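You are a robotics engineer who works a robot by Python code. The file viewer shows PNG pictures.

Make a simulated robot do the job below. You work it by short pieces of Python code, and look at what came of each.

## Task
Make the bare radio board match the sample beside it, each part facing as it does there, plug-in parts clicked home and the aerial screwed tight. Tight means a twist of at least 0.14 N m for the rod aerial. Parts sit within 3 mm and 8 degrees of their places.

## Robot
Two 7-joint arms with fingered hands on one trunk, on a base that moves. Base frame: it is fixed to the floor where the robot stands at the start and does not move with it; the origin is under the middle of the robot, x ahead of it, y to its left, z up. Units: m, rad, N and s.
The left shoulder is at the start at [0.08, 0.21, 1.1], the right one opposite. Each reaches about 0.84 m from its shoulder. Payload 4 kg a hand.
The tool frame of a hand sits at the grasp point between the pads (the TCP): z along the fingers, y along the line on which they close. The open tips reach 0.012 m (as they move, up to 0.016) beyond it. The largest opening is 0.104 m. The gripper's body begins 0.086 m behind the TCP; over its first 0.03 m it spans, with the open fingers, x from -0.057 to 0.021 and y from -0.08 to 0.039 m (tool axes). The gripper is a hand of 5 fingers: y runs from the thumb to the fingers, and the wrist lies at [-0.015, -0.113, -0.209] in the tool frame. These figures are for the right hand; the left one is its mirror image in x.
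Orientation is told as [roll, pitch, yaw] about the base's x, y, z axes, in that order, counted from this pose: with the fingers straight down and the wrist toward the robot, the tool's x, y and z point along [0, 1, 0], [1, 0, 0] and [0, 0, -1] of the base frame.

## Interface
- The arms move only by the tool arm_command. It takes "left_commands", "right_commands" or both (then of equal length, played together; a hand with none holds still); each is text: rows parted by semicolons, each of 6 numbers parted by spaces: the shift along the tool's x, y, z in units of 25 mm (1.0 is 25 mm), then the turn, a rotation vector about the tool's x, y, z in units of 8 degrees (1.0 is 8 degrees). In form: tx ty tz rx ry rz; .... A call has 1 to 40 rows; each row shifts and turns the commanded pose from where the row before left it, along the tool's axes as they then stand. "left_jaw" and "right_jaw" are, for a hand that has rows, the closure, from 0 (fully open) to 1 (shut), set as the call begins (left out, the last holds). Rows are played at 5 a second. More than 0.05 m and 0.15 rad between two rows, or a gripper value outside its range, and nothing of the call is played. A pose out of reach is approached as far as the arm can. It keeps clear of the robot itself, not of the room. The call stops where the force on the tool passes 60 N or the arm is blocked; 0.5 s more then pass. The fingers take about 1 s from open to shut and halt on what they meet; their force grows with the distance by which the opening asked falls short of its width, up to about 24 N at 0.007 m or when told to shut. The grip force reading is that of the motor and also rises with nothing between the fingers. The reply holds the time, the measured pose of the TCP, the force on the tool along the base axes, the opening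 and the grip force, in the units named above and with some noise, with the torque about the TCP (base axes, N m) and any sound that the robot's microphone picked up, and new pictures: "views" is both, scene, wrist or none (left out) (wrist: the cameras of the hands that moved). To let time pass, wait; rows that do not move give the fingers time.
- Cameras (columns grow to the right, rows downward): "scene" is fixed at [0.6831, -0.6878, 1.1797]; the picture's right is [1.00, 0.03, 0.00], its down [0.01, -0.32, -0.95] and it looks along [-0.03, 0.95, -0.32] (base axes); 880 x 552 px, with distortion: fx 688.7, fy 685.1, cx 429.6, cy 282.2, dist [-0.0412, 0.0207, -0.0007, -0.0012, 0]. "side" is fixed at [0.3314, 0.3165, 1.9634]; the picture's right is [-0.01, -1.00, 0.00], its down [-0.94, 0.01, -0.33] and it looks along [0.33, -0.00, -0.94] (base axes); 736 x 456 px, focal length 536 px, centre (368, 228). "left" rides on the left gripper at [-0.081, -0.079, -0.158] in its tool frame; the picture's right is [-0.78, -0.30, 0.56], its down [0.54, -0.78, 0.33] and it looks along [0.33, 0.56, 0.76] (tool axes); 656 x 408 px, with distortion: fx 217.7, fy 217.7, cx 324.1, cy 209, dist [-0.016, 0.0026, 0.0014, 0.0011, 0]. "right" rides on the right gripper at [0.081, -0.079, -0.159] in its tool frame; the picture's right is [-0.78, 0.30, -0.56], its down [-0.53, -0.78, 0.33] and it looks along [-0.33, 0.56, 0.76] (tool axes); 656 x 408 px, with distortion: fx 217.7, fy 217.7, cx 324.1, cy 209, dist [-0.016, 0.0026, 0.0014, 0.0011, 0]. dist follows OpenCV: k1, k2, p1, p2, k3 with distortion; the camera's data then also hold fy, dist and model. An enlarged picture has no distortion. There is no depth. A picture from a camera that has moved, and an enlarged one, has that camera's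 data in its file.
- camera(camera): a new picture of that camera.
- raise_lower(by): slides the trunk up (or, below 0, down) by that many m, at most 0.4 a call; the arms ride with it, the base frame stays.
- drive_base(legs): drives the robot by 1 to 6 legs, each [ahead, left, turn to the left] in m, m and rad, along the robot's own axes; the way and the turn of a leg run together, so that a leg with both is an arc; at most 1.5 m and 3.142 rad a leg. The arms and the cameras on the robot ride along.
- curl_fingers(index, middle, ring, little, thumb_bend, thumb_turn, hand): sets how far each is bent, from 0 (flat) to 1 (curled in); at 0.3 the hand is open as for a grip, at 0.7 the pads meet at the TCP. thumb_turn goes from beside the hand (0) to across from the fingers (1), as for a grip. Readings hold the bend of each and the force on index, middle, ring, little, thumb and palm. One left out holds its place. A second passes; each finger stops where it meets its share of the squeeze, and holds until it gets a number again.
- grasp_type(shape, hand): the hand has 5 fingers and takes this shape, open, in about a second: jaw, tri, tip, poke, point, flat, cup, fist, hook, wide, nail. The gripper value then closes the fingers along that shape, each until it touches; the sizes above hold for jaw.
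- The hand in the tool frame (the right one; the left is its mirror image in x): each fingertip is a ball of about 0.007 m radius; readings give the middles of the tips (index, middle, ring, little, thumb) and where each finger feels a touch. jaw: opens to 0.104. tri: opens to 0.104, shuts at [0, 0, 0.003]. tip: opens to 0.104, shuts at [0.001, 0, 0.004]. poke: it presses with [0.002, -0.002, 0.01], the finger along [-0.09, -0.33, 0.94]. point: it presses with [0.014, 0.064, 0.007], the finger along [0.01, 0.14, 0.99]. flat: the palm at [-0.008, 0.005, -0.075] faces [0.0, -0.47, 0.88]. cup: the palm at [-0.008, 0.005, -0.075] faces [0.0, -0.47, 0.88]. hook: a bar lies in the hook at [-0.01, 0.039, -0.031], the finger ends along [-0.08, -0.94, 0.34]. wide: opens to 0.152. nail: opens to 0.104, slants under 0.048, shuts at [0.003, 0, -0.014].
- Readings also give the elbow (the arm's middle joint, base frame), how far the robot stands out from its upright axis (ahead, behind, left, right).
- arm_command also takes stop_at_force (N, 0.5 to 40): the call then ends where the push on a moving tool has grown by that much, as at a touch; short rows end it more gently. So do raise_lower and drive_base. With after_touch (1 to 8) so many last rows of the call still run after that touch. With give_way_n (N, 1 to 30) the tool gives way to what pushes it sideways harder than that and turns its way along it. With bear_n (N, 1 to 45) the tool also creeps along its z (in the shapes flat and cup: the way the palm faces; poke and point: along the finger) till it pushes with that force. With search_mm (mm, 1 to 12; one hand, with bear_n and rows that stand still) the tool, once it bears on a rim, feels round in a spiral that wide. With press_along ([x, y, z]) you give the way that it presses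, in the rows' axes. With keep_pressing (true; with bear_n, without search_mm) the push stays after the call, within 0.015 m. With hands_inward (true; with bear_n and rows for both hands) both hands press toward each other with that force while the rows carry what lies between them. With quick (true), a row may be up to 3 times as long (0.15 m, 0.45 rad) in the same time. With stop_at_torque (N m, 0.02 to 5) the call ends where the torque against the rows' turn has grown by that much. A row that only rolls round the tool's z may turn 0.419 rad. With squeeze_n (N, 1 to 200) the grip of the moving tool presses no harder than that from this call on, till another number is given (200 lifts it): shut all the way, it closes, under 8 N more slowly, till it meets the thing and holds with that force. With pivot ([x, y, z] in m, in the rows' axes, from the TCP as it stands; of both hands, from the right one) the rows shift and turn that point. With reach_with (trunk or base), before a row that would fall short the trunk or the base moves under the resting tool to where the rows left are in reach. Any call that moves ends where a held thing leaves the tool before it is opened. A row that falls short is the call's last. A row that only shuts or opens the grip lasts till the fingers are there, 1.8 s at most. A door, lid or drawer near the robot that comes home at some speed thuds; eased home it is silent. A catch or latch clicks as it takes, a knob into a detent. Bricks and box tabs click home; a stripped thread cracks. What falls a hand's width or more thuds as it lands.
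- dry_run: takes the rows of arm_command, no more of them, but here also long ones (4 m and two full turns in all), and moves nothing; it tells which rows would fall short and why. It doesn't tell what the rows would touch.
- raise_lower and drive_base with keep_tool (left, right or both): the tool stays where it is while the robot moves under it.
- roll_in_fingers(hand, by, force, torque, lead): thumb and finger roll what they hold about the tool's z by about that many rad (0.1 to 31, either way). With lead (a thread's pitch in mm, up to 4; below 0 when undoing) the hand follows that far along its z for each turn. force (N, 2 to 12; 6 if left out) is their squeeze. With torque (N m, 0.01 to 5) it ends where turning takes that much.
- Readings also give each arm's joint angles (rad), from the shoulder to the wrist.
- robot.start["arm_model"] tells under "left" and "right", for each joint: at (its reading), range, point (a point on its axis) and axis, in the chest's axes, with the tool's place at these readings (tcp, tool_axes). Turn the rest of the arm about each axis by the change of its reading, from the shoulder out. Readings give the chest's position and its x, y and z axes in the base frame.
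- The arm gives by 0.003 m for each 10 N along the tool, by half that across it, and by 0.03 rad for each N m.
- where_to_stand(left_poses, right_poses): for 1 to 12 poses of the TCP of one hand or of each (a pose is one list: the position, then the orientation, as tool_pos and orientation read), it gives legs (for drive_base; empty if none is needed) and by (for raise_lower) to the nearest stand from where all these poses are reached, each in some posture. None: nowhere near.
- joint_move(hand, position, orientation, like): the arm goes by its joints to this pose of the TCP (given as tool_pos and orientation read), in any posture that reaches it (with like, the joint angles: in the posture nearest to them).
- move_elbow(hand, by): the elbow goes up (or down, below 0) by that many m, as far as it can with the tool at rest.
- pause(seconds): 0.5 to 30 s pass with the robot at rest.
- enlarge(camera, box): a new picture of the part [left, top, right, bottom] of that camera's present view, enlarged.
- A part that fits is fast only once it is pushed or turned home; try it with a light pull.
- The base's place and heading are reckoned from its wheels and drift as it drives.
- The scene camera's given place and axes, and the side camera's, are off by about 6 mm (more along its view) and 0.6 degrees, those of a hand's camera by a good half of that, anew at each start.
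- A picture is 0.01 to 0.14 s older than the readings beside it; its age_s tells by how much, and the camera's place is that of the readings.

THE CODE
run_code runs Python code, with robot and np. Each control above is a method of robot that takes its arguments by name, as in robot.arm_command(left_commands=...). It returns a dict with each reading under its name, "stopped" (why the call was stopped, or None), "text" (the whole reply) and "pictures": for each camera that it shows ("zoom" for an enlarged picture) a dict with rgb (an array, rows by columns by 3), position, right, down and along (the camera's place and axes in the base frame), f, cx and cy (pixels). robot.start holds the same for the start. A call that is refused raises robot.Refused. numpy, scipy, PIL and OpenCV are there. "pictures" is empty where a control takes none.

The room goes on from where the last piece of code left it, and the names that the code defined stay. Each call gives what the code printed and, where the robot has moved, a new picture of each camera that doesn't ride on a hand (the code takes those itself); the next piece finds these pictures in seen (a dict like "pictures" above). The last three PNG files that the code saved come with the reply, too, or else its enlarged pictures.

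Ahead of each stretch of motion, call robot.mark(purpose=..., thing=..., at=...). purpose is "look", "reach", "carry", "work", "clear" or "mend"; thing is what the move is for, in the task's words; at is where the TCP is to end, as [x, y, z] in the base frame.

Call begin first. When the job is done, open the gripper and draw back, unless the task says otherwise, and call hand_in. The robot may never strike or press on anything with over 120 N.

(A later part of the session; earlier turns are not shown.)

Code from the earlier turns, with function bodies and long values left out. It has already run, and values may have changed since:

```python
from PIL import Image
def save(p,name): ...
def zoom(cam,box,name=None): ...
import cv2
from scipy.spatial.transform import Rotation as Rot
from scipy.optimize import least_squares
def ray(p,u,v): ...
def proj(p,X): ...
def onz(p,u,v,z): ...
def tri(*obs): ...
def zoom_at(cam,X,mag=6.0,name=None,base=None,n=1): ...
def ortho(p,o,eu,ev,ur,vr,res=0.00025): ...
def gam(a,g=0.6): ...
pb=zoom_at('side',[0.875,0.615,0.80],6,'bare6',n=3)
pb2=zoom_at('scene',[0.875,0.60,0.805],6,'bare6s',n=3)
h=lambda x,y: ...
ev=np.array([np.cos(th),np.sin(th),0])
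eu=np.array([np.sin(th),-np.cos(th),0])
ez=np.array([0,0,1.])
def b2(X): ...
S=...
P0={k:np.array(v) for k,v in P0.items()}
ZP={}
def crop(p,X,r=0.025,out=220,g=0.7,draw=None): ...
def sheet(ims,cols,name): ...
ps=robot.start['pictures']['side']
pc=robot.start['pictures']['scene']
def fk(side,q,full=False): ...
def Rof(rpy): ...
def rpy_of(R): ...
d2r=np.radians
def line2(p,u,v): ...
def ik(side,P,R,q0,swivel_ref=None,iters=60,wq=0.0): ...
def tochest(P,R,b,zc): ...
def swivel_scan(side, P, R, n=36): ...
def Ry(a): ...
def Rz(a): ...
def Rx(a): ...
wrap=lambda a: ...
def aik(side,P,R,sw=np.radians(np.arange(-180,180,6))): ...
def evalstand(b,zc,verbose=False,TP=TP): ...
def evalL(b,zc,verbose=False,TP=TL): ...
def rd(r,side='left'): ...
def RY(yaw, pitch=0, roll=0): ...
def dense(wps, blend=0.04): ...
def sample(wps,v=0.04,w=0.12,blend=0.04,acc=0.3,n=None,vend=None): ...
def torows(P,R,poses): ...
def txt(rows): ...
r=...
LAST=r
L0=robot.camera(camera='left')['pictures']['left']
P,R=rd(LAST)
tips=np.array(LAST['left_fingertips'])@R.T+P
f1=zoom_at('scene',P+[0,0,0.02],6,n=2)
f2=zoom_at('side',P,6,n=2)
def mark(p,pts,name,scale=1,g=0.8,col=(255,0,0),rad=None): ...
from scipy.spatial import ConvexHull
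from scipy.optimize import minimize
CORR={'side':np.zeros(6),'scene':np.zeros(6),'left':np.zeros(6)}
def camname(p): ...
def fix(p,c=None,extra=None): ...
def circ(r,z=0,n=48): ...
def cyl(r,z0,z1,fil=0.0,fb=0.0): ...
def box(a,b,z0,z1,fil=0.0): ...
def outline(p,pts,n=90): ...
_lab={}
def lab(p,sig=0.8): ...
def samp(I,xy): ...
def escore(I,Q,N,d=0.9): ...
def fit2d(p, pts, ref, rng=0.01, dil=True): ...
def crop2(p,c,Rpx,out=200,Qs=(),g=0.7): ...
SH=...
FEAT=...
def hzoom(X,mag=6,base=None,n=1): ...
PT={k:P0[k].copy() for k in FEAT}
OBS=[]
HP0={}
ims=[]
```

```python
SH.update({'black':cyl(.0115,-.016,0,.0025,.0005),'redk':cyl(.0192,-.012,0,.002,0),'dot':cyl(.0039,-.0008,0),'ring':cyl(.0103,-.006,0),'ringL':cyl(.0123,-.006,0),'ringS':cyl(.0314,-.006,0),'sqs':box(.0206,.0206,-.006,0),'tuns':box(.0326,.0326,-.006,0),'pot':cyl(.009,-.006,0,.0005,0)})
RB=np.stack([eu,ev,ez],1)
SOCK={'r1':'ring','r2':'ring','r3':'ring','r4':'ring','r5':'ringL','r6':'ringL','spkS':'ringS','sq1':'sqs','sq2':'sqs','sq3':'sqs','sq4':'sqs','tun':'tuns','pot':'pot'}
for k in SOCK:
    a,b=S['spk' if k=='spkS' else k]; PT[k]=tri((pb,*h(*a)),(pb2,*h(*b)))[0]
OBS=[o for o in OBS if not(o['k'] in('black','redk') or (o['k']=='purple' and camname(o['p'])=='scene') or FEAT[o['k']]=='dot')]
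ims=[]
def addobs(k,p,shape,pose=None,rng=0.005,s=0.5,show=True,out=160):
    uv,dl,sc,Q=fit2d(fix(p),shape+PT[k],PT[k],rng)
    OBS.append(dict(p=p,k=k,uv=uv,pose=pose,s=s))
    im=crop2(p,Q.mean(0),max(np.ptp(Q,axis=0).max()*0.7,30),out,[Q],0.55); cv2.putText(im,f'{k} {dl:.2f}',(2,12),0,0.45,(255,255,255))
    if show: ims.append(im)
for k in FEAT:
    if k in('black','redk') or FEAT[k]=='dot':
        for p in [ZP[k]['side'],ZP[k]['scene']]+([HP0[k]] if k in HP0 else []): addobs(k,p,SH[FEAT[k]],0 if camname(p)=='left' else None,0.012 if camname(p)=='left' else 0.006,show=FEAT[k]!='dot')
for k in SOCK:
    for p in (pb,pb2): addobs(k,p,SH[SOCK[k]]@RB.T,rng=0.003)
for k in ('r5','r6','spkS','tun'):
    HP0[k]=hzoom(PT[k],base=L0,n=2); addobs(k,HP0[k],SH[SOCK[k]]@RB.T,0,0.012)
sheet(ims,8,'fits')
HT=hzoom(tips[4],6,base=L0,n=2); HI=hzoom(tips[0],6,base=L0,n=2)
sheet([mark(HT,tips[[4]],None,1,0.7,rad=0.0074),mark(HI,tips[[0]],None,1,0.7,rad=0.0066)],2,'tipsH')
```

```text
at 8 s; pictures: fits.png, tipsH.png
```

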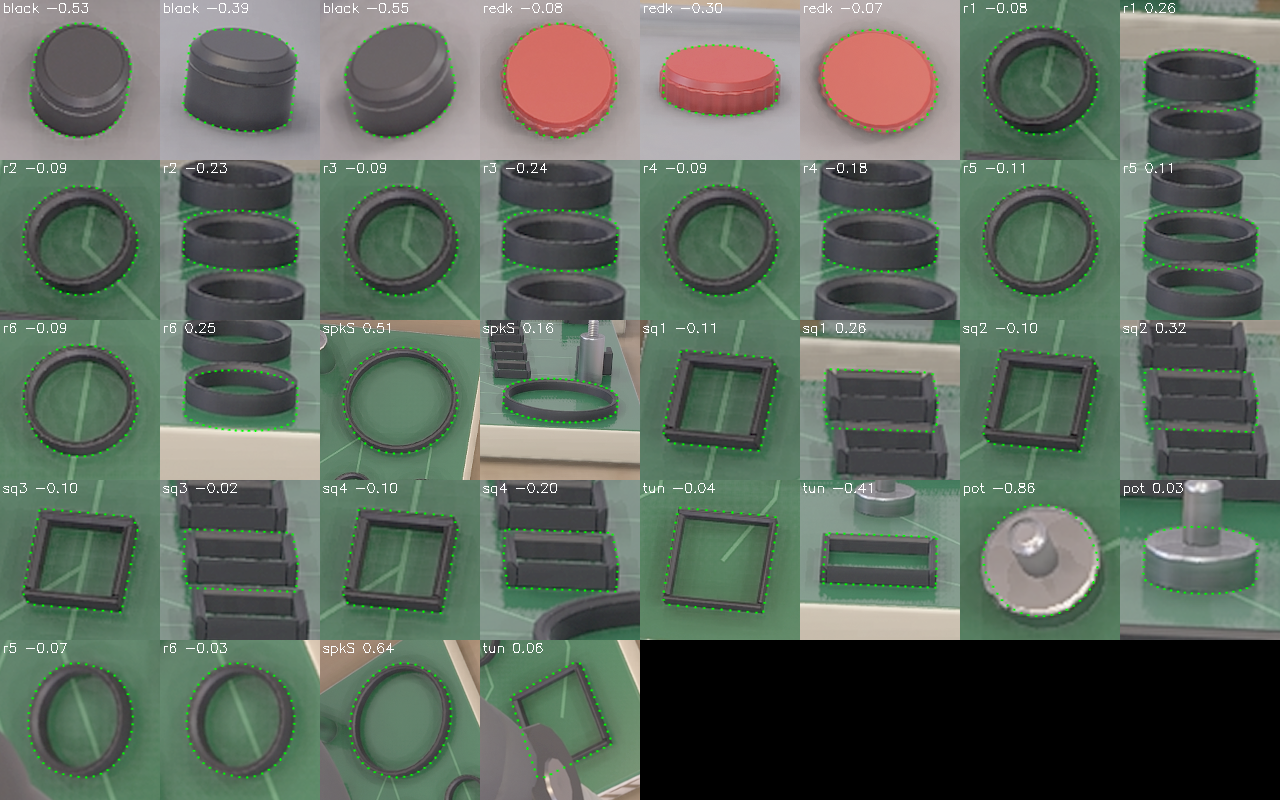

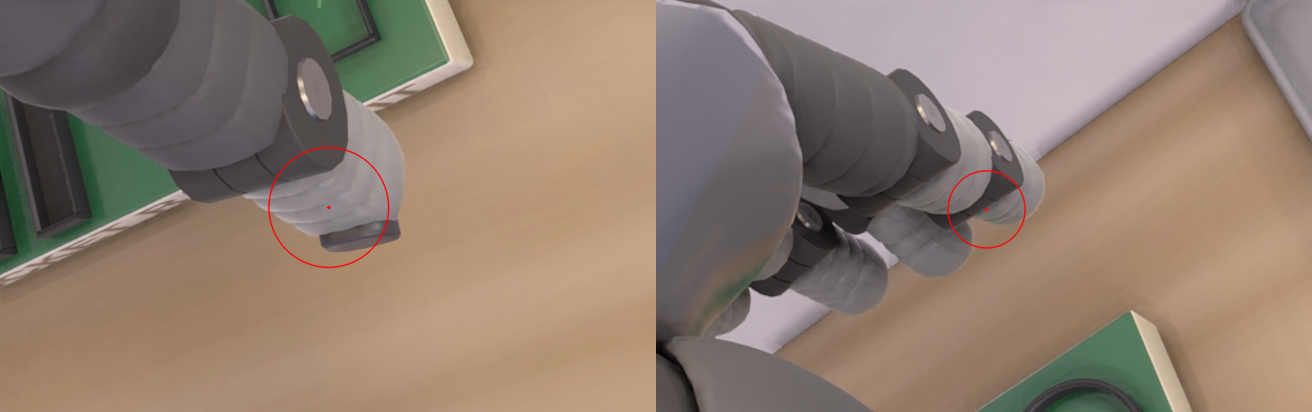

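```python
SH.update({'black':cyl(.011,-.016,0,.0025,.0005),'ring':cyl(.0102,-.0056,0),'ringL':cyl(.0122,-.0056,0),'ringS':cyl(.0319,-.0056,0),'sqs':box(.0204,.0204,-.0056,0),'tuns':box(.0324,.0324,-.0056,0),'pot':cyl(.0087,-.006,0,.0005,0)})
for o in OBS:
    k=o['k']
    if k in SOCK or k=='black':
        sh=(SH[SOCK[k]]@RB.T if k in SOCK else SH['black'])
        o['uv'],dl,sc,Q=fit2d(fix(o['p']),sh+PT[k],PT[k],0.012 if o['pose']==0 else 0.0035,dil=False)
OBS=[o for o in OBS if not (o['k']=='pot' and camname(o['p'])=='side')]
OBS.append(dict(p=pb,k='pot',uv=np.array(h(800,733)),pose=None,s=0.7))
HEIGHT={'cap':.026,'can':.018,'black':.016,'redk':.012,'spk':.0175}
POSES={0:rd(LAST)}
TOBS=[]  # points known in the tool frame
tl=np.array(LAST['left_fingertips']); h15=lambda x,y:np.array([(x+.5)/1.5-.5,(y+.5)/1.5-.5])
TOBS+=[dict(p=f1,x=tl[4],uv=h15(358,539),pose=0,s=1.5),dict(p=f1,x=tl[0],uv=h15(1002,563),pose=0,s=1.5),dict(p=f2,x=tl[4],uv=h15(490,612),pose=0,s=2.5),
 dict(p=HT,x=tl[4],uv=np.array([346,178.]),pose=0,s=5),dict(p=HI,x=tl[0],uv=np.array([349,184.]),pose=0,s=4),dict(p=HI,x=tl[1],uv=np.array([277,238.]),pose=0,s=4),dict(p=HI,x=tl[2],uv=np.array([193,275.]),pose=0,s=4)]
PEX={}; GZ={'floor':0.7806,'rim':0.804,'dot':0.802}
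def BA(verbose=True):
    keys=sorted({o['k'] for o in OBS}); pk=sorted(POSES); ki={k:i for i,k in enumerate(keys)}; pi={k:i for i,k in enumerate(pk)}
    x0=np.r_[CORR['side'],CORR['scene'],CORR['left'],GZ['floor'],GZ['rim'],GZ['dot'],np.concatenate([PEX.get(k,np.zeros(6)) for k in pk]),np.concatenate([PT[k] for k in keys])]
    cn=[camname(o['p']) for o in OBS]; tn=[camname(o['p']) for o in TOBS]
    def ex(e,k):  # small motion of the hand about its TCP, as a world motion
        P=POSES[k][0]; return e[:3],P+e[3:]-Rot.from_rotvec(e[:3]).apply(P)
    def unpack(x):
        return {'side':x[:6],'scene':x[6:12],'left':x[12:18]},x[18:21],x[21:21+6*len(pk)].reshape(-1,6),x[21+6*len(pk):].reshape(-1,3)
    def res(x,split=False):
        C,g,E,X=unpack(x); out=[]; RE=Rot.from_rotvec(E[:,:3]).as_matrix(); cache={}
        def cam(o,c):
            i=id(o['p'])
            if i not in cache: cache[i]=fix(o['p'],C[c])
            return cache[i]
        for o,c in zip(OBS,cn):
            Y=X[ki[o['k']]]
            if c=='left': j=pi[o['pose']]; P=POSES[o['pose']][0]; Y=RE[j].T@(Y-P-E[j,3:])+P
            out.append((proj(cam(o,c),Y)[0]-o['uv'])/o['s'])
        for o,c in zip(TOBS,tn):
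            P,R=POSES[o['pose']]; j=pi[o['pose']]; Y=R@o['x']
            Y=P+Y if c=='left' else P+E[j,3:]+RE[j]@Y
            out.append((proj(cam(o,c),Y)[0]-o['uv'])/o['s'])
        if split: return out
        pri=[np.r_[C[c][:3]/d2r(0.5),C[c][3:]/np.array([.006,.006,.010])] for c in('side','scene')]+[np.r_[C['left'][:3]/d2r(0.3),C['left'][3:]/np.array([.003,.003,.004])]]
        pri+=[np.r_[e[:3]/0.0012,e[3:]/0.0004] for e in E]
        for k in keys:
            z=X[ki[k],2]; b=k.split('#')[0]
            if k in FEAT and FEAT[k] in HEIGHT: pri.append([(z-HEIGHT[FEAT[k]]-g[0])/(0.00015 if FEAT[k]=='cap' else 0.0005)])
            elif k in FEAT: pri.append([(z-g[2])/0.0001])
            elif k in SOCK and k!='pot': pri.append([(z-g[1])/0.00015])
        return np.concatenate(out+pri+[f(X,ki,g) for f in EXTRA])
    o=least_squares(res,x0,loss='soft_l1',f_scale=2,x_scale=0.001)
    C,g,E,X=unpack(o.x); CORR.update({k:v.copy() for k,v in C.items()}); GZ.update(floor=g[0],rim=g[1],dot=g[2])
    for k in pk: PEX[k]=E[pi[k]].copy()
    for k in keys: PT[k]=X[ki[k]].copy()
    if verbose:
        for c in C: print(c,np.degrees(C[c][:3]),C[c][3:]*1000)
        print(GZ,'cost',o.cost); print({k:np.round(v*1000,1) for k,v in PEX.items()})
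        rr=res(o.x,True)
        print([(ob.get('k','tool'),camname(ob['p']),np.round(e*ob['s'],1)) for ob,e in zip(OBS+TOBS,rr) if np.abs(e).max()>2.5 or 'k' not in ob])
        cov=np.linalg.inv(o.jac.T@o.jac); sd=np.sqrt(np.diag(cov))[21+6*len(pk):].reshape(-1,3)
        print({k:np.round(sd[ki[k]]*1000,2) for k in('blue1','r1','or2') if k in ki})
EXTRA=[]
BA()
for k in PT: print(k,PT[k])
```

```text
side [-0.0805  0.207  -0.4233] [ 1.686  -3.6078  3.7445]
scene [-0.0011 -0.035  -0.2124] [-2.9065 -2.791   5.3698]
left [-0.0165  0.016  -0.2966] [-2.8696  3.6989 -2.8359]
{'floor': np.float64(0.7877186287080798), 'rim': np.float64(0.8108221617261624), 'dot': np.float64(0.809910078773722)} cost 22.393108274836585
{0: array([-0.2,  0. , -0. , -0. , -0. , -0. ])}
[('tool', 'scene', array([-2. ,  0.7])), ('tool', 'scene', array([-0.3, -0.7])), ('tool', 'side', array([-0.1, -3.1])), ('tool', 'left', array([ -1.4, -11.4])), ('tool', 'left', array([-1.5,  3.8])), ('tool', 'left', array([ 0.8, -2. ])), ('tool', 'left', array([0.3, 2.4]))]
{'blue1': array([0.8 , 0.96, 1.02]), 'r1': array([1.06, 1.38, 1.02]), 'or2': array([1.84, 2.21, 1.04])}
blue1 [0.793  0.2219 0.8136]
blue2 [0.6933 0.2036 0.8137]
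or1 [0.9818 0.0559 0.8137]
or2 [ 0.9538 -0.1218  0.8136]
pink [0.8861 0.3506 0.8065]
purple [0.9338 0.002  0.806 ]
black [0.9828 0.2039 0.8041]
redk [0.7581 0.3449 0.8   ]
spk [ 0.8314 -0.058   0.8063]
yellow [0.8722 0.198  0.8099]
white [0.9108 0.0577 0.8099]
red [ 0.6651 -0.0773  0.8099]
green [ 0.6729 -0.1412  0.8099]
r1 [0.8679 0.7052 0.8107]
r2 [0.864  0.6667 0.8109]
r3 [0.8601 0.6282 0.8109]
r4 [0.8562 0.5897 0.8109]
r5 [0.8521 0.5492 0.8109]
r6 [0.8482 0.5107 0.8108]
spkS [0.9096 0.5255 0.811 ]
sq1 [0.9034 0.7015 0.8108]
sq2 [0.8996 0.663  0.8108]
sq3 [0.8956 0.6245 0.8108]
sq4 [0.8917 0.586  0.8108]
tun [0.8032 0.5291 0.8108]
pot [0.8102 0.5881 0.8115]
at 8 s; pictures: none, as the robot has not moved
```

```python
robot.mark(purpose='reach',thing='blue capacitor',at=[0.793,0.222,0.811])
r=robot.grasp_type(shape='tip',hand='left'); LAST=r
print({k:v for k,v in r.items() if k.startswith('left')})
P,R=rd(r); f1=zoom_at('scene',P+[-0.02,0,0.05],4,'f1')
for yaw in (0,20,-20):
    poses=sample([(P,R),(PT['blue1']+[0,0,0.07],RY(yaw)),(PT['blue1']+[0,0,-0.003],RY(yaw)),(PT['blue1']+[0,0,0.07],RY(yaw)),(PT['r1']+[0,0,0.08],RY(39)),(PT['r1']+[0,0,0.018],RY(39))],v=0.048,w=0.14,acc=1)
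    print(yaw,len(poses),robot.dry_run(left_commands=txt(torows(P,R,poses)))['text'])
```

```text
{'left_tool_pos': [0.7765, 0.4325, 1.033], 'left_orientation': [-0.002, 0.002, -0.106], 'left_wrist_force': [0.7, -0.6, -0.3], 'left_moment': [-0.01, 0.01, -0.02], 'left_width': 0.0987, 'left_grip_force': 0.1, 'left_shape': 'tip', 'left_bend': [0.31, 0.92, 0.94, 0.93, 0.3, 0.97], 'left_finger forces': [0.0, 0.0, 0.1, 0.1, 0.0, 0.0], 'left_fingertips': [[-0.0008, 0.0574, 0.0031], [0.0086, -0.0033, -0.0459], [0.0242, -0.0061, -0.0533], [0.0367, -0.0088, -0.0565], [-0.0004, -0.059, 0.0022]], 'left_joint angles': [1.145, 1.236, -0.569, 1.927, 1.147, -2.012, 0.305], 'left_elbow': [0.5586, 0.5689, 0.9848]}
0 19 every row is in reach
left fingertips at the last pose, as now bent (base frame): [[0.913, 0.742, 0.828], [0.86, 0.711, 0.876], [0.847, 0.72, 0.883], [0.837, 0.729, 0.887], [0.822, 0.669, 0.828]]
20 19 every row is in reach
left fingertips at the last pose, as now bent (base frame): [[0.913, 0.742, 0.828], [0.86, 0.711, 0.877], [0.847, 0.72, 0.884], [0.837, 0.729, 0.888], [0.822, 0.669, 0.828]]
-20 19 every row is in reach
left fingertips at the last pose, as now bent (base frame): [[0.913, 0.741, 0.828], [0.86, 0.711, 0.877], [0.847, 0.72, 0.883], [0.837, 0.729, 0.887], [0.822, 0.669, 0.828]]
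at 9 s; pictures: scene, side, f1.png
```

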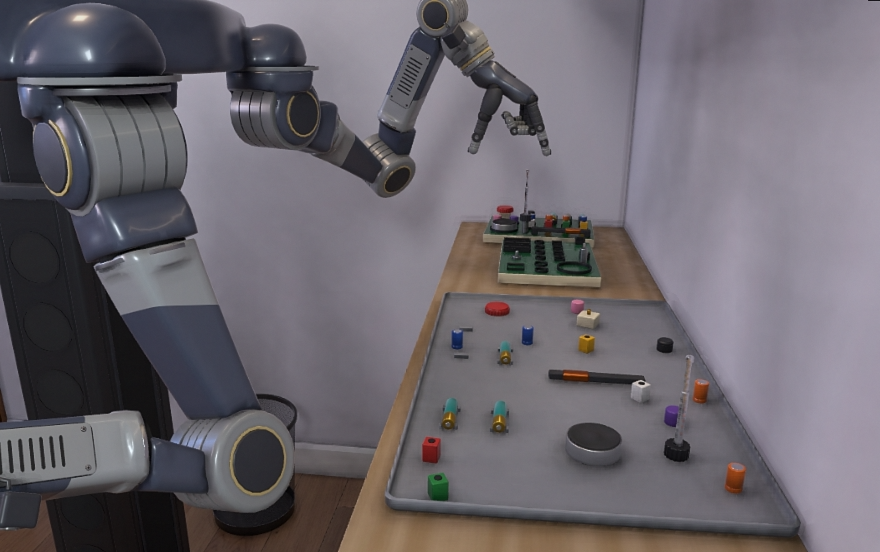

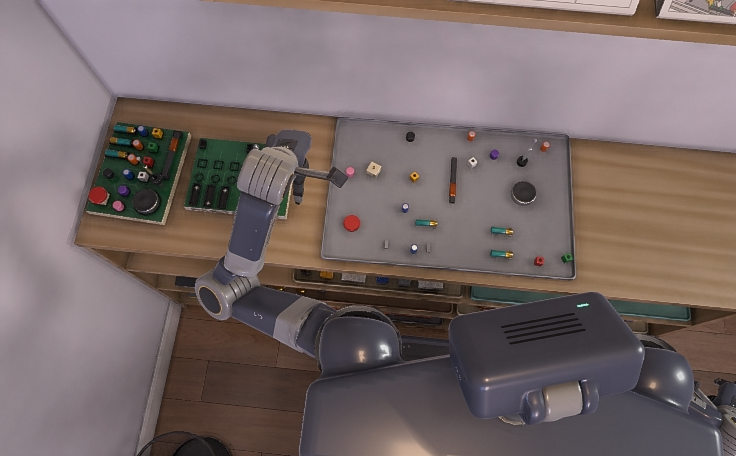

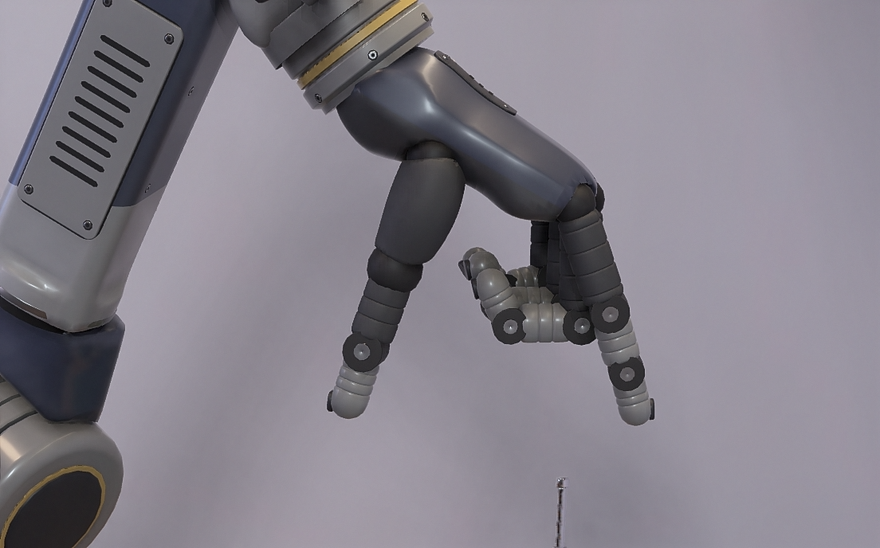

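```python
def camM(p):
    p=p.get('raw',p); M=np.stack([p['right'],p['down'],p['along']],1); u,_,vt=np.linalg.svd(M); return np.array(p['position']),u@vt
Ps,Rs_=rd(robot.start); c0,M0=camM(robot.start['pictures']['left'])
CT=Rs_.T@(c0-Ps); CM=Rs_.T@M0; print(CT,CM.T)
def pose_of(p):
    c,M=camM(p); R=M@CM.T; return c-R@CT,R
for p in (L0,HT,HP0['blue1'],robot.camera(camera='left')['pictures']['left']):
    P,R=pose_of(p); print(P,rpy_of(R),p['age_s'])
print(rd(LAST)[0])
```

```text
[-0.0814 -0.0789 -0.16  ] [[-0.7755 -0.2968  0.5573]
 [ 0.5352 -0.7772  0.3308]
 [ 0.3349  0.5548  0.7616]]
[0.7751 0.4331 1.0336] [ 0.0003 -0.0035 -0.1055] 0.016
[0.7751 0.4331 1.0336] [ 0.0003 -0.0035 -0.1055] 0.016
[0.7751 0.4331 1.0336] [ 0.0003 -0.0035 -0.1055] 0.016
[0.777  0.433  1.0322] [-0.0014  0.0003 -0.1069] 0.014
[0.7765 0.4325 1.033 ]
at 9 s; pictures: none, as the robot has not moved
```

```python
POSES[0]=pose_of(L0); BA(False)
CMD=[np.array(rd(LAST)[0]),RY(np.degrees(-0.106))]
LOG=[]
def brief(r):
    P,R=rd(r); t=np.array(r['left_fingertips'])
    extra={k:v for k,v in r.items() if not k.startswith(('right','chest')) and k not in KNOWN}
    print('t',r['clock'],'stop',r['stopped'],'P',P,'rpy',np.round(np.degrees(r['left_orientation']),2),'dP',np.round((P-CMD[0])*1000,1),'F',r['left_wrist_force'],'M',r['left_moment'],'w',r['left_width'],'g',r['left_grip_force'],'ff',r['left_finger forces'],'idx',t[0],'th',t[4],'elb',r['left_elbow'],'q',r['left_joint angles'],extra)
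KNOWN=set(robot.start.keys())|{'taken'}
def play(poses,show=True,**kw):
    global LAST,CMD
    rows=torows(CMD[0],CMD[1],poses)
    for i in range(0,len(rows),40):
        r=robot.arm_command(left_commands=txt(rows[i:i+40]),views='wrist',**kw)
        if r['stopped']: break
    LAST=r; LOG.append(r)
    if r['stopped']: CMD=list(rd(r))
    else: CMD=[np.array(poses[-1][0]),poses[-1][1]]
    if show: brief(r)
    return r
def go(wps,v=0.04,w=0.12,blend=0.04,acc=0.3,n=None,vend=None,hold=0,show=True,**kw):
    poses=sample([tuple(CMD)]+list(wps),v,w,blend,acc,n,vend); poses+= [poses[-1]]*hold
    return play(poses,show,**kw)
def jaw(wd): return float(np.clip(1-wd/0.104,0,1))
robot.mark(purpose='reach',thing='blue capacitor',at=list(PT['blue1']+[0,0,-0.002]))
r=go([(PT['blue1']+[0,0.02,0.09],RY(5)),(PT['blue1']+[0,0,0.025],RY(5))],left_jaw=jaw(0.032),hold=1)
Pm,Rm=rd(r); c0,M0=camM(r['pictures']['left']); print(Rm.T@(c0-Pm),Rot.from_matrix(CM.T@Rm.T@M0).as_rotvec())
P,R=pose_of(robot.camera(camera='left')['pictures']['left']); print(P,np.degrees(rpy_of(R)))
tips=np.array(r['left_fingertips'])@R.T+P
f1=zoom_at('scene',P+[0,0,0.0],6,n=2); hz=hzoom(P+[0,0,-0.015],3,n=2)
mark(fix(f1),np.vstack([tips[[0,4]],PT['blue1']]),'f1',1.5,rad=0.007);mark(fix(hz),np.vstack([tips[[0,4]],PT['blue1']]),'f2',1.5,rad=0.007);
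```

```text
t 11.8 stop None P [0.7932 0.2222 0.8366] rpy [-0.23  0.23  4.93] dP [-0.3  0.4  0.5] F [-0.1, -0.3, 0.2] M [0.03, 0.02, 0.05] w 0.0315 g 0.0 ff [0.0, 0.1, 0.0, 0.0, 0.0, 0.0] idx [-0.0001  0.0231  0.0042] th [ 0.0002 -0.0238  0.0025] elb [0.6237, 0.5124, 0.9724] q [0.798, 1.14, -1.536, 2.059, 0.562, -1.649, 1.306] {"left joints allow a turn about the tool's z of": [4.014, -1.571]}
[-0.0817 -0.0778 -0.1591] [ 0.0039 -0.0005 -0.0012]
[0.795  0.2222 0.8353] [-0.3083  0.0399  4.8751]
at 12 s; pictures: scene, side, f1.png, f2.png
```

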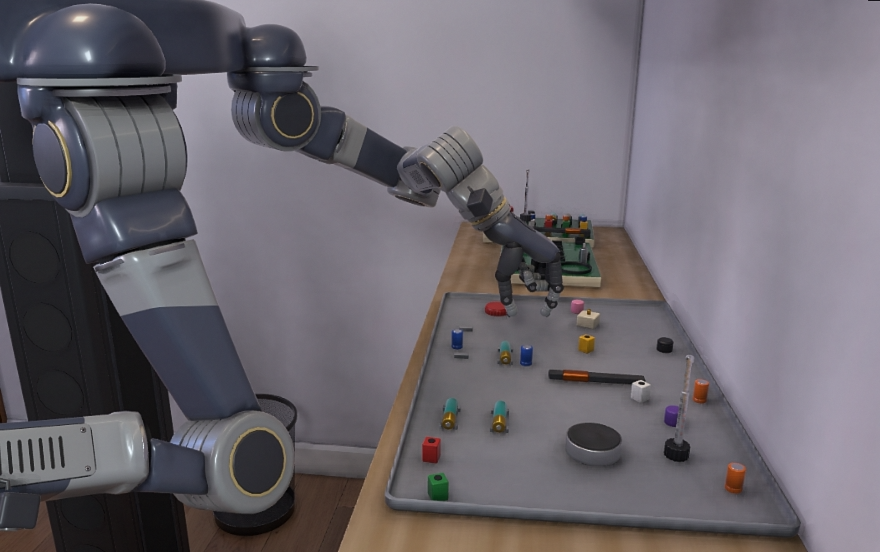

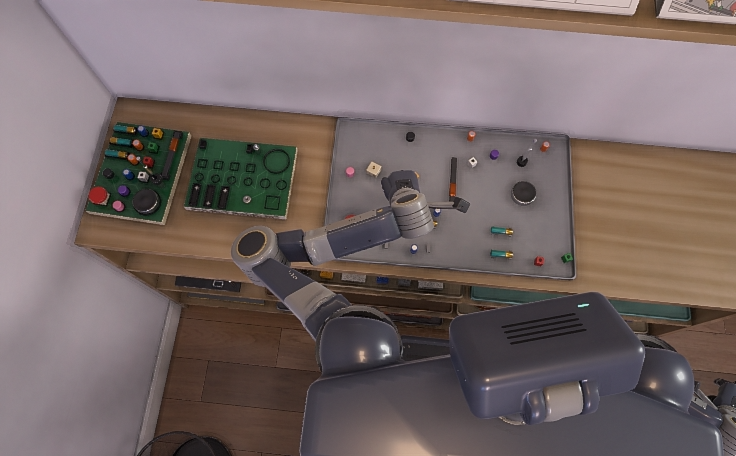

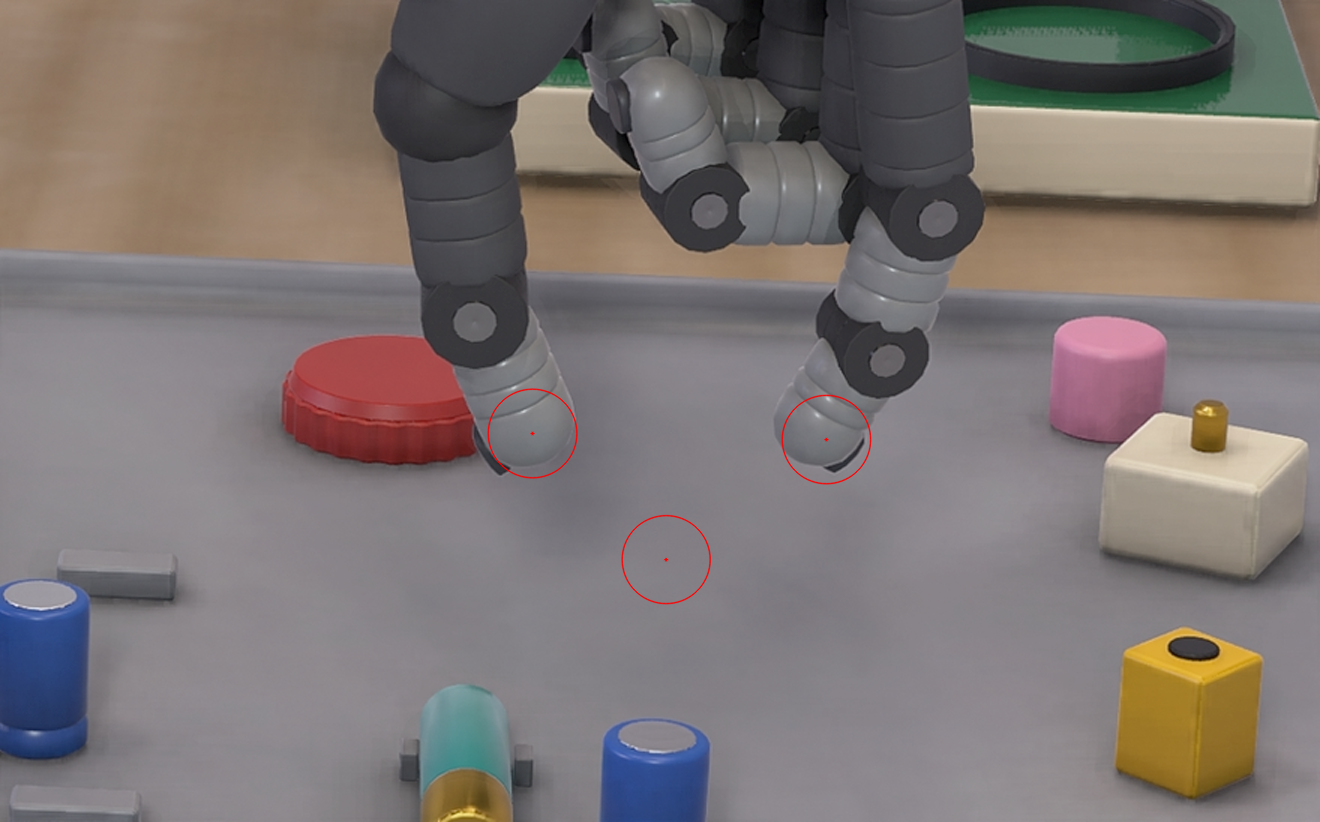

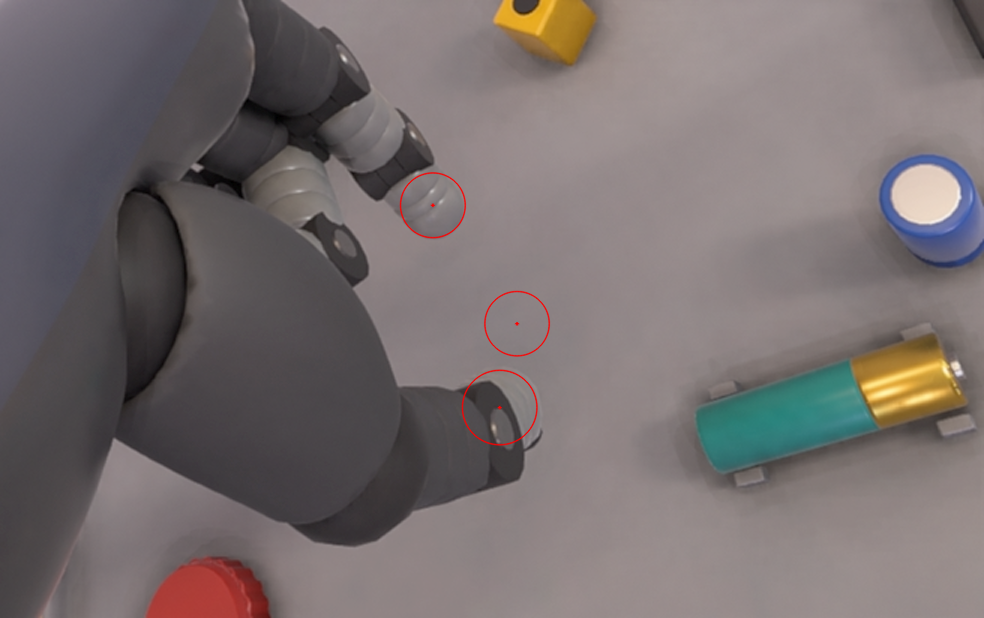

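```python
print(r['text'][-400:])
def newpose():
    L=robot.camera(camera='left')['pictures']['left']; k=max(POSES)+1; POSES[k]=pose_of(L); return k,L
pk,L1=newpose()
X,e=tri((fix(f1),*h15(656,737)),(fix(hz),*h15(926,194))); print(X,e)
for o in OBS:
    if o['k']=='blue1': o['k']='blue1_old'
PT['blue1_old']=PT['blue1'].copy(); FEAT['blue1_old']='cap'; PT['blue1']=X
ims=[]
addobs('blue1',zoom_at('scene',X,6,n=2),SH['cap']); addobs('blue1',hzoom(X,5,L1,2),SH['cap'],pk)
for k in ('yellow','blue2','redk','pink','black','white','or1'):
    u,v=proj(fix(L1),PT[k])[0]
    if 25<u<630 and 25<v<385: addobs(k,hzoom(PT[k],4.5,L1,2),SH[FEAT[k]],pk,0.004)
sheet(ims,5,'fits')
a=seen['scene']['rgb'].astype(float); b=robot.start['pictures']['scene']['rgb'].astype(float)
d=np.abs(a-b).sum(2)[160:540,380:820]; Image.fromarray(cv2.resize(np.clip(d*2,0,255).astype(np.uint8),None,fx=2,fy=2)).save('diff.png')
Image.fromarray(cv2.resize(L1['rgb'],None,fx=1.5,fy=1.5,interpolation=cv2.INTER_CUBIC)).save('l0.png')
```

```text
.501, 1.883, 0.246, -1.669, -1.166]
right_elbow: [0.4757, -0.1382, 0.8176]
left joints allow a turn about the tool's z of: [4.014, -1.571]
trunk travel left (down, up): [-0.475, 0.365]
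robot x, y, heading: [0.321, 0.1238, -0.11]
stands out: [0.505, 0.27, 0.489, 0.632]
chest position: [0.3253, 0.1244, 1.0999]
chest axes: [[0.9943, -0.1067, -0.0016], [0.1067, 0.9943, 0.0003], [0.0015, -0.0004, 1.0]]
[0.782  0.1376 0.817 ] [0.001, 0.001]
at 12 s; pictures: fits.png, diff.png, l0.png
```

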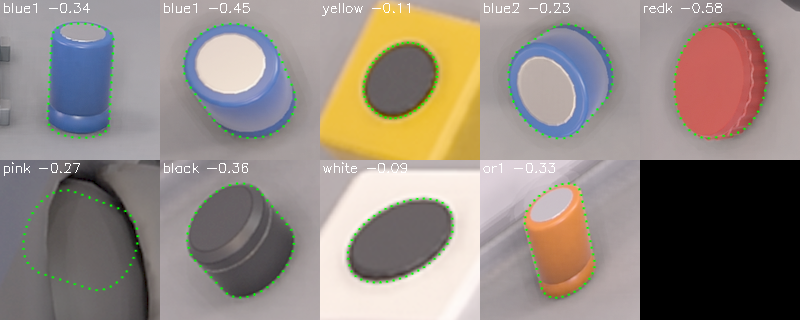

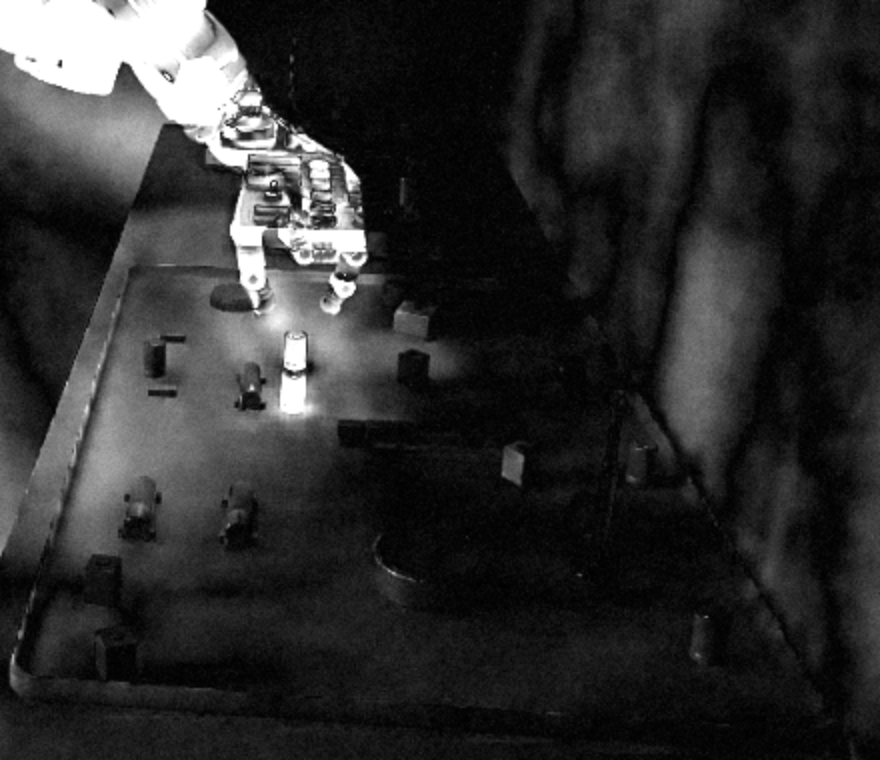

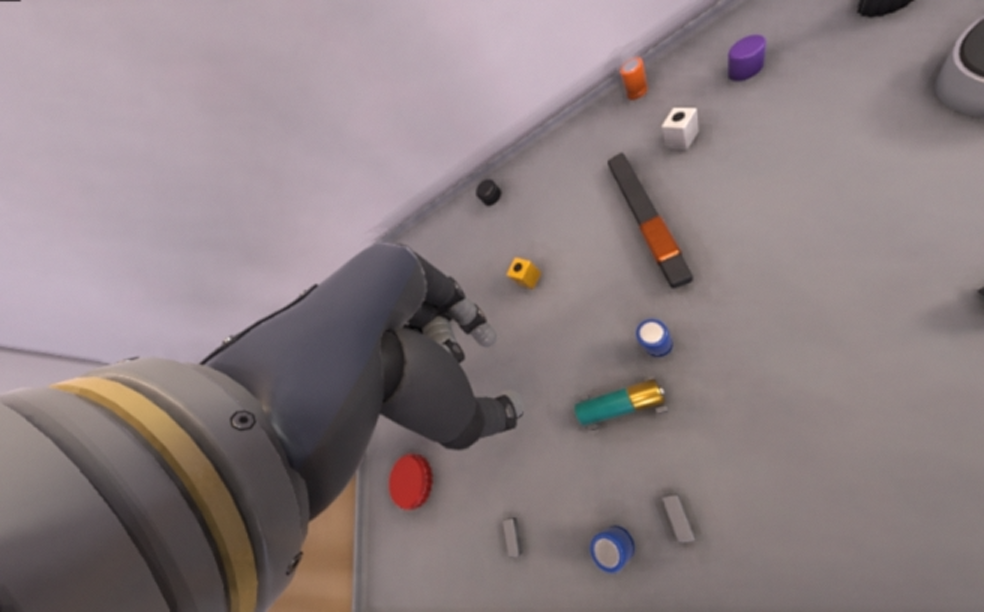

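```python
OBS=[o for o in OBS if not(o['k']=='pink' and o['pose']==pk)]
PAIRS=[(robot.start,robot.start['pictures']['left'])]
PPIC={0:L0,1:L1}
def updCT():
    global CT,CM
    prs=PAIRS+[(r,r['pictures']['left']) for r in LOG if 'left' in r['pictures']]
    a=[];b=[]
    for r,p in prs:
        P,R=rd(r); c,M=camM(p); a.append(R.T@(c-P)); b.append(R.T@M)
    CT=(np.sum(a,0)+2*np.array([-0.081,-0.079,-0.1585]))/(len(a)+2); CM=Rot.from_matrix(b).mean().as_matrix()
    for k in PPIC: POSES[k]=pose_of(PPIC[k])
    return np.array(a)
def newpose():
    L=robot.camera(camera='left')['pictures']['left']; k=max(POSES)+1; POSES[k]=pose_of(L); PPIC[k]=L; return k,L
updCT()
tl=np.array(r['left_fingertips'])
TOBS=[o for o in TOBS if o['p'] is not HT]
TOBS+=[dict(p=f1,x=tl[4],uv=h15(528,420),pose=1,s=1.5),dict(p=f1,x=tl[0],uv=h15(817,423),pose=1,s=1.5),dict(p=hz,x=tl[0],uv=h15(435,206),pose=1,s=1.5),dict(p=hz,x=tl[4],uv=h15(503,407),pose=1,s=2.5)]
BA(); print(POSES[1][0],PT['blue1'],PT['r1'],PT['yellow'])
```

```text
side [-0.0776  0.1823 -0.4461] [ 2.456  -2.6076 -2.2634]
scene [-0.0075 -0.0423 -0.2486] [-3.2479  0.3129 -1.7372]
left [-0.0643 -0.1136 -0.3629] [-1.9798  4.0397 -3.0272]
{'floor': np.float64(0.784399259139927), 'rim': np.float64(0.8072986278017166), 'dot': np.float64(0.8064158562753021)} cost 110.34178647511938
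{0: array([-0.8,  0. , -1.5,  0.1,  0.1, -0.3]), 1: array([ 0.7, -0.1,  1.8, -0.1, -0. ,  0.3])}
[('blue1', 'scene', array([-0.9, 16.9])), ('tool', 'scene', array([-1.3,  0.5])), ('tool', 'scene', array([-2.6, -1.4])), ('tool', 'side', array([ 1. , -3.3])), ('tool', 'left', array([-0.2,  5.1])), ('tool', 'left', array([ 2.4, -1.1])), ('tool', 'left', array([2.4, 3. ])), ('tool', 'scene', array([ 0.2, -0.6])), ('tool', 'scene', array([2.1, 1.7])), ('tool', 'left', array([-1.2, -0.7])), ('tool', 'left', array([-2.6, -0.6]))]
{'blue1': array([0.56, 0.57, 0.85]), 'r1': array([1.  , 0.96, 0.52]), 'or2': array([1.09, 1.02, 0.51])}
[0.7945 0.2221 0.8362] [0.7832 0.1372 0.8117] [0.8689 0.7081 0.8072] [0.8734 0.1969 0.8064]
at 12 s; pictures: none, as the robot has not moved
```

```python
FEAT.pop('blue1'); BA(); X=PT['blue1']; print(X)
a=zoom_at('scene',X,6,n=2); b=zoom_at('side',X,6,n=2); c=hzoom(X,5,n=2)
sheet([crop(fix(p),X-[0,0,0.013],0.04,450)[0] for p in (a,b,c)],3,'fits')
```

```text
side [-0.0828  0.1437 -0.4436] [ 3.1808 -2.6607 -2.1609]
scene [-0.0042 -0.0418 -0.2344] [-3.2739  0.3421 -1.4753]
left [-0.1287 -0.1057 -0.3459] [-2.0557  3.7554 -2.9648]
{'floor': np.float64(0.7841888695880128), 'rim': np.float64(0.8072301772751067), 'dot': np.float64(0.8063523795857703)} cost 49.97010017767771
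{0: array([-1. , -0.3, -1.7,  0.2,  0.1, -0.3]), 1: array([ 0.8,  0.3,  2.2, -0.2, -0.1,  0.3])}
[('blue1', 'scene', array([-5.2,  0.3])), ('tool', 'scene', array([-1.3,  0.5])), ('tool', 'scene', array([-2.5, -1.7])), ('tool', 'side', array([ 0.7, -3.5])), ('tool', 'left', array([0. , 5.2])), ('tool', 'left', array([ 2.6, -1. ])), ('tool', 'left', array([2.6, 3.2])), ('tool', 'scene', array([ 0.4, -0.5])), ('tool', 'scene', array([2.3, 1.7])), ('tool', 'left', array([-1. , -0.5])), ('tool', 'left', array([-2.4, -0.3]))]
{'blue1': array([0.56, 0.57, 0.49]), 'r1': array([1.  , 0.96, 0.52]), 'or2': array([1.09, 1.03, 0.51])}
[0.782  0.1372 0.8158]
at 12 s; pictures: fits.png
```

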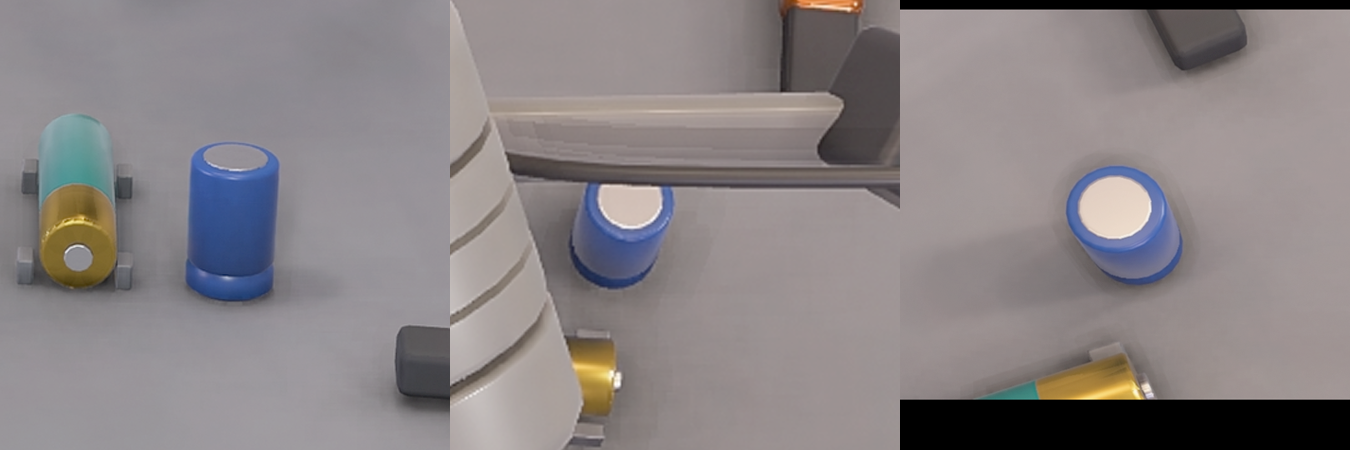

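```python
print([ (camname(p),p['age_s']) for p in (a,b,c)])
OBS=[o for o in OBS if o['k']!='blue1']
r=robot.pause(seconds=0.6); LAST=r; brief(r)
a=zoom_at('scene',X,6,n=2); b=zoom_at('side',X,6,n=2); c=hzoom(X,4,n=2)
sheet([crop(fix(p),X-[0,0,0.013],0.04,450)[0] for p in (a,b,c)],3,'fits')
```

```text
[('scene', 0.123), ('side', 0.101), ('left', 0.044)]
t 12.5 stop None P [0.7928 0.2221 0.8357] rpy [-0.23  0.23  4.93] dP [-0.7  0.3 -0.4] F [0.2, 0.1, 0.1] M [0.01, 0.0, -0.03] w 0.0315 g 0.1 ff [0.1, 0.0, 0.0, 0.0, 0.0, 0.0] idx [-0.0001  0.0231  0.0042] th [ 0.0002 -0.0238  0.0025] elb [0.6204, 0.5148, 0.9727] q [0.801, 1.138, -1.538, 2.059, 0.56, -1.648, 1.304] {'left_mean force': [0.13, 0.17, 0.11]}
at 13 s; pictures: scene, side, fits.png
```

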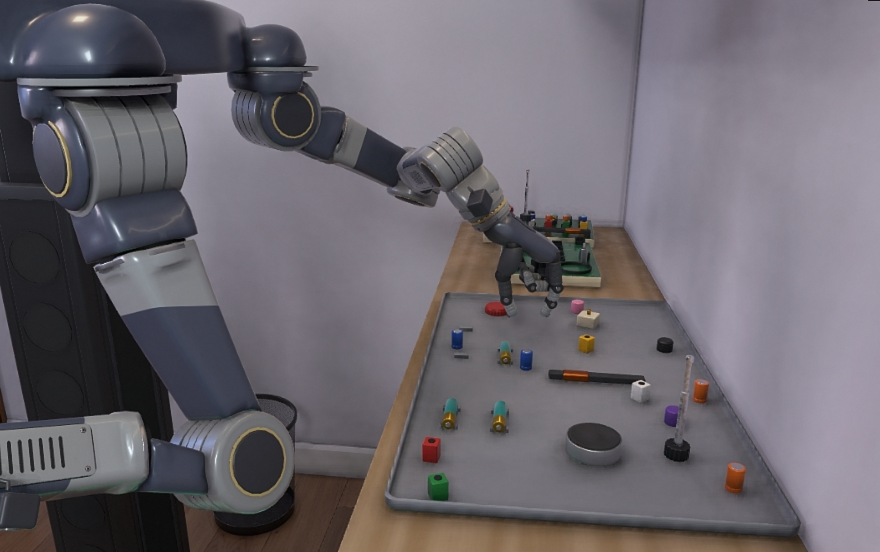

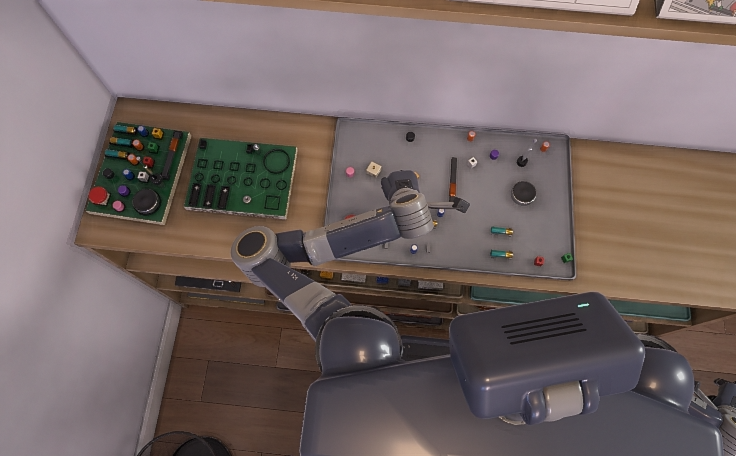

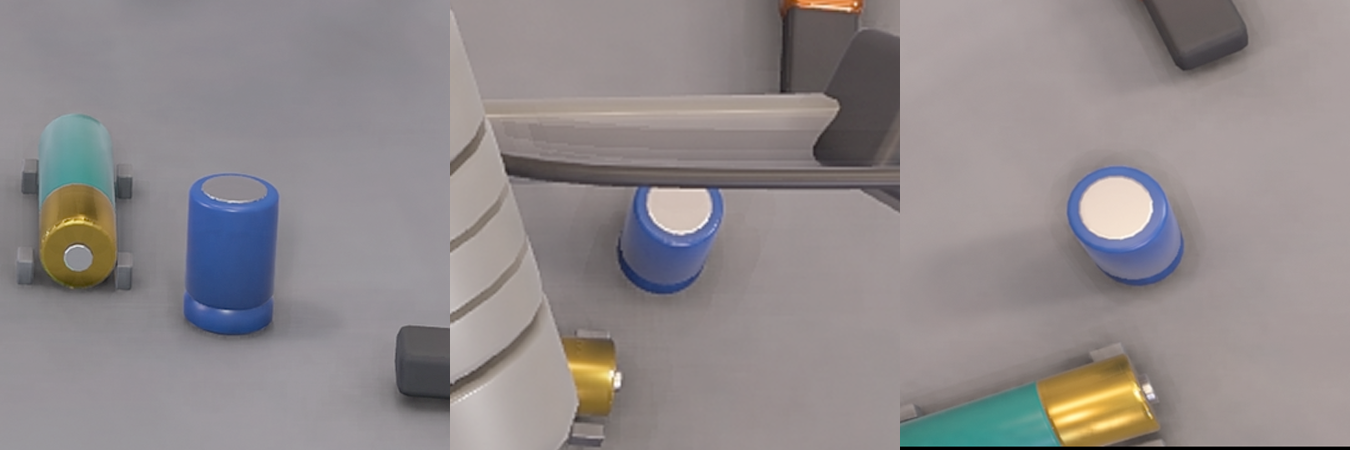

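```python
pk,L1=newpose(); FEAT['blue1']='cap'; PT['blue1']=np.array([0.782,0.136,0.8102]); ims=[]
OBS=[o for o in OBS if o['pose']!=1]; TOBS=[o for o in TOBS if o['pose']!=1]; POSES.pop(1); PPIC.pop(1); PEX.pop(1)
addobs('blue1',a,SH['cap']); addobs('blue1',b,SH['cap']); addobs('blue1',hzoom(PT['blue1'],5,L1,2),SH['cap'],pk)
for k in ('yellow','blue2','black','white','or1','purple'): addobs(k,hzoom(PT[k],4.5,L1,2),SH[FEAT[k]],pk,0.004)
sheet(ims,5,'fits')
P,R=POSES[pk]; tl=np.array(r['left_fingertips']); tips=tl@R.T+P
f1=zoom_at('scene',P,6,n=2); hz=hzoom(P,4,L1,n=2)
def arcfit(p,X,rad,dirv,half=70,rng=0.003):
    # centre of a ball from the arc of its outline that faces dirv (a base direction)
    c=proj(p,X)[0]; k=p['f']/np.linalg.norm(X-p['position']); d=proj(p,X+0.001*np.array(dirv))[0]-c; a0=np.arctan2(d[1],d[0])
    aa=a0+d2r(np.linspace(-half,half,60)); e1=np.cross(X-p['position'],p['down']); e1/=-np.linalg.norm(e1); e2=np.cross(X-p['position'],e1); e2/=np.linalg.norm(e2)
    Q=proj(p,X+rad*(np.cos(aa)[:,None]*e1+np.sin(aa)[:,None]*e2)); N=Q-c; N/=np.linalg.norm(N,axis=1)[:,None]
    g=np.arange(-rng*k,rng*k,0.5); S_=np.stack(np.meshgrid(g,g),-1).reshape(-1,2); sc=escore(lab(p),Q[None]+S_[:,None],N[None]); s=S_[np.argmax(sc)]
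    return c+s,Q+s
ims=[]
for i,rad,sg in ((0,0.0069,-1),(4,0.0077,1)):
    uv,Q=arcfit(fix(f1),tips[i],rad,R@[0,sg*1,0.6],55,0.002); ims.append(crop2(f1,uv,60,300,[Q,uv[None]])); TOBS.append(dict(p=f1,x=tl[i],uv=uv,pose=pk,s=1.0))
uv,Q=arcfit(fix(hz),tips[0],0.0069,R@[0,-0.6,1],75,0.002); ims.append(crop2(hz,uv,60,300,[Q,uv[None]])); TOBS.append(dict(p=hz,x=tl[0],uv=uv,pose=pk,s=1.5))
sheet(ims,3,'tipsH')
BA(); print(POSES[pk][0],PT['blue1'],PT['r1'],PT['yellow'])
```

```text
side [-0.0613  0.2142 -0.4559] [ 2.2176 -2.2886 -1.5934]
scene [-0.0025 -0.0705 -0.2204] [-2.7383  0.2862 -1.9974]
left [-0.0181 -0.1202 -0.366 ] [-1.6621  4.0321 -2.93  ]
{'floor': np.float64(0.7844308530755676), 'rim': np.float64(0.8075365078222311), 'dot': np.float64(0.8065654730526166)} cost 26.328805181135817
{0: array([-1. ,  0.7, -1.1,  0. , -0. , -0.2]), 2: array([ 1. , -0.5,  1.1, -0. ,  0. ,  0.2])}
[('tool', 'scene', array([-1.9,  0.6])), ('tool', 'scene', array([-3.3, -1.3])), ('tool', 'side', array([-0.1, -3.5])), ('tool', 'left', array([-1.9,  6.1])), ('tool', 'left', array([ 0.8, -0.1])), ('tool', 'left', array([0.7, 4.1])), ('tool', 'scene', array([ 0.6, -0. ])), ('tool', 'scene', array([0.8, 0.3])), ('tool', 'left', array([-0.2, -0.7]))]
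{'blue1': array([0.51, 0.55, 0.45]), 'r1': array([1.  , 0.95, 0.49]), 'or2': array([1.06, 0.99, 0.47])}
[0.794  0.2224 0.8363] [0.7832 0.1369 0.8104] [0.8687 0.7073 0.8075] [0.8734 0.1965 0.8066]
at 13 s; pictures: fits.png, tipsH.png
```

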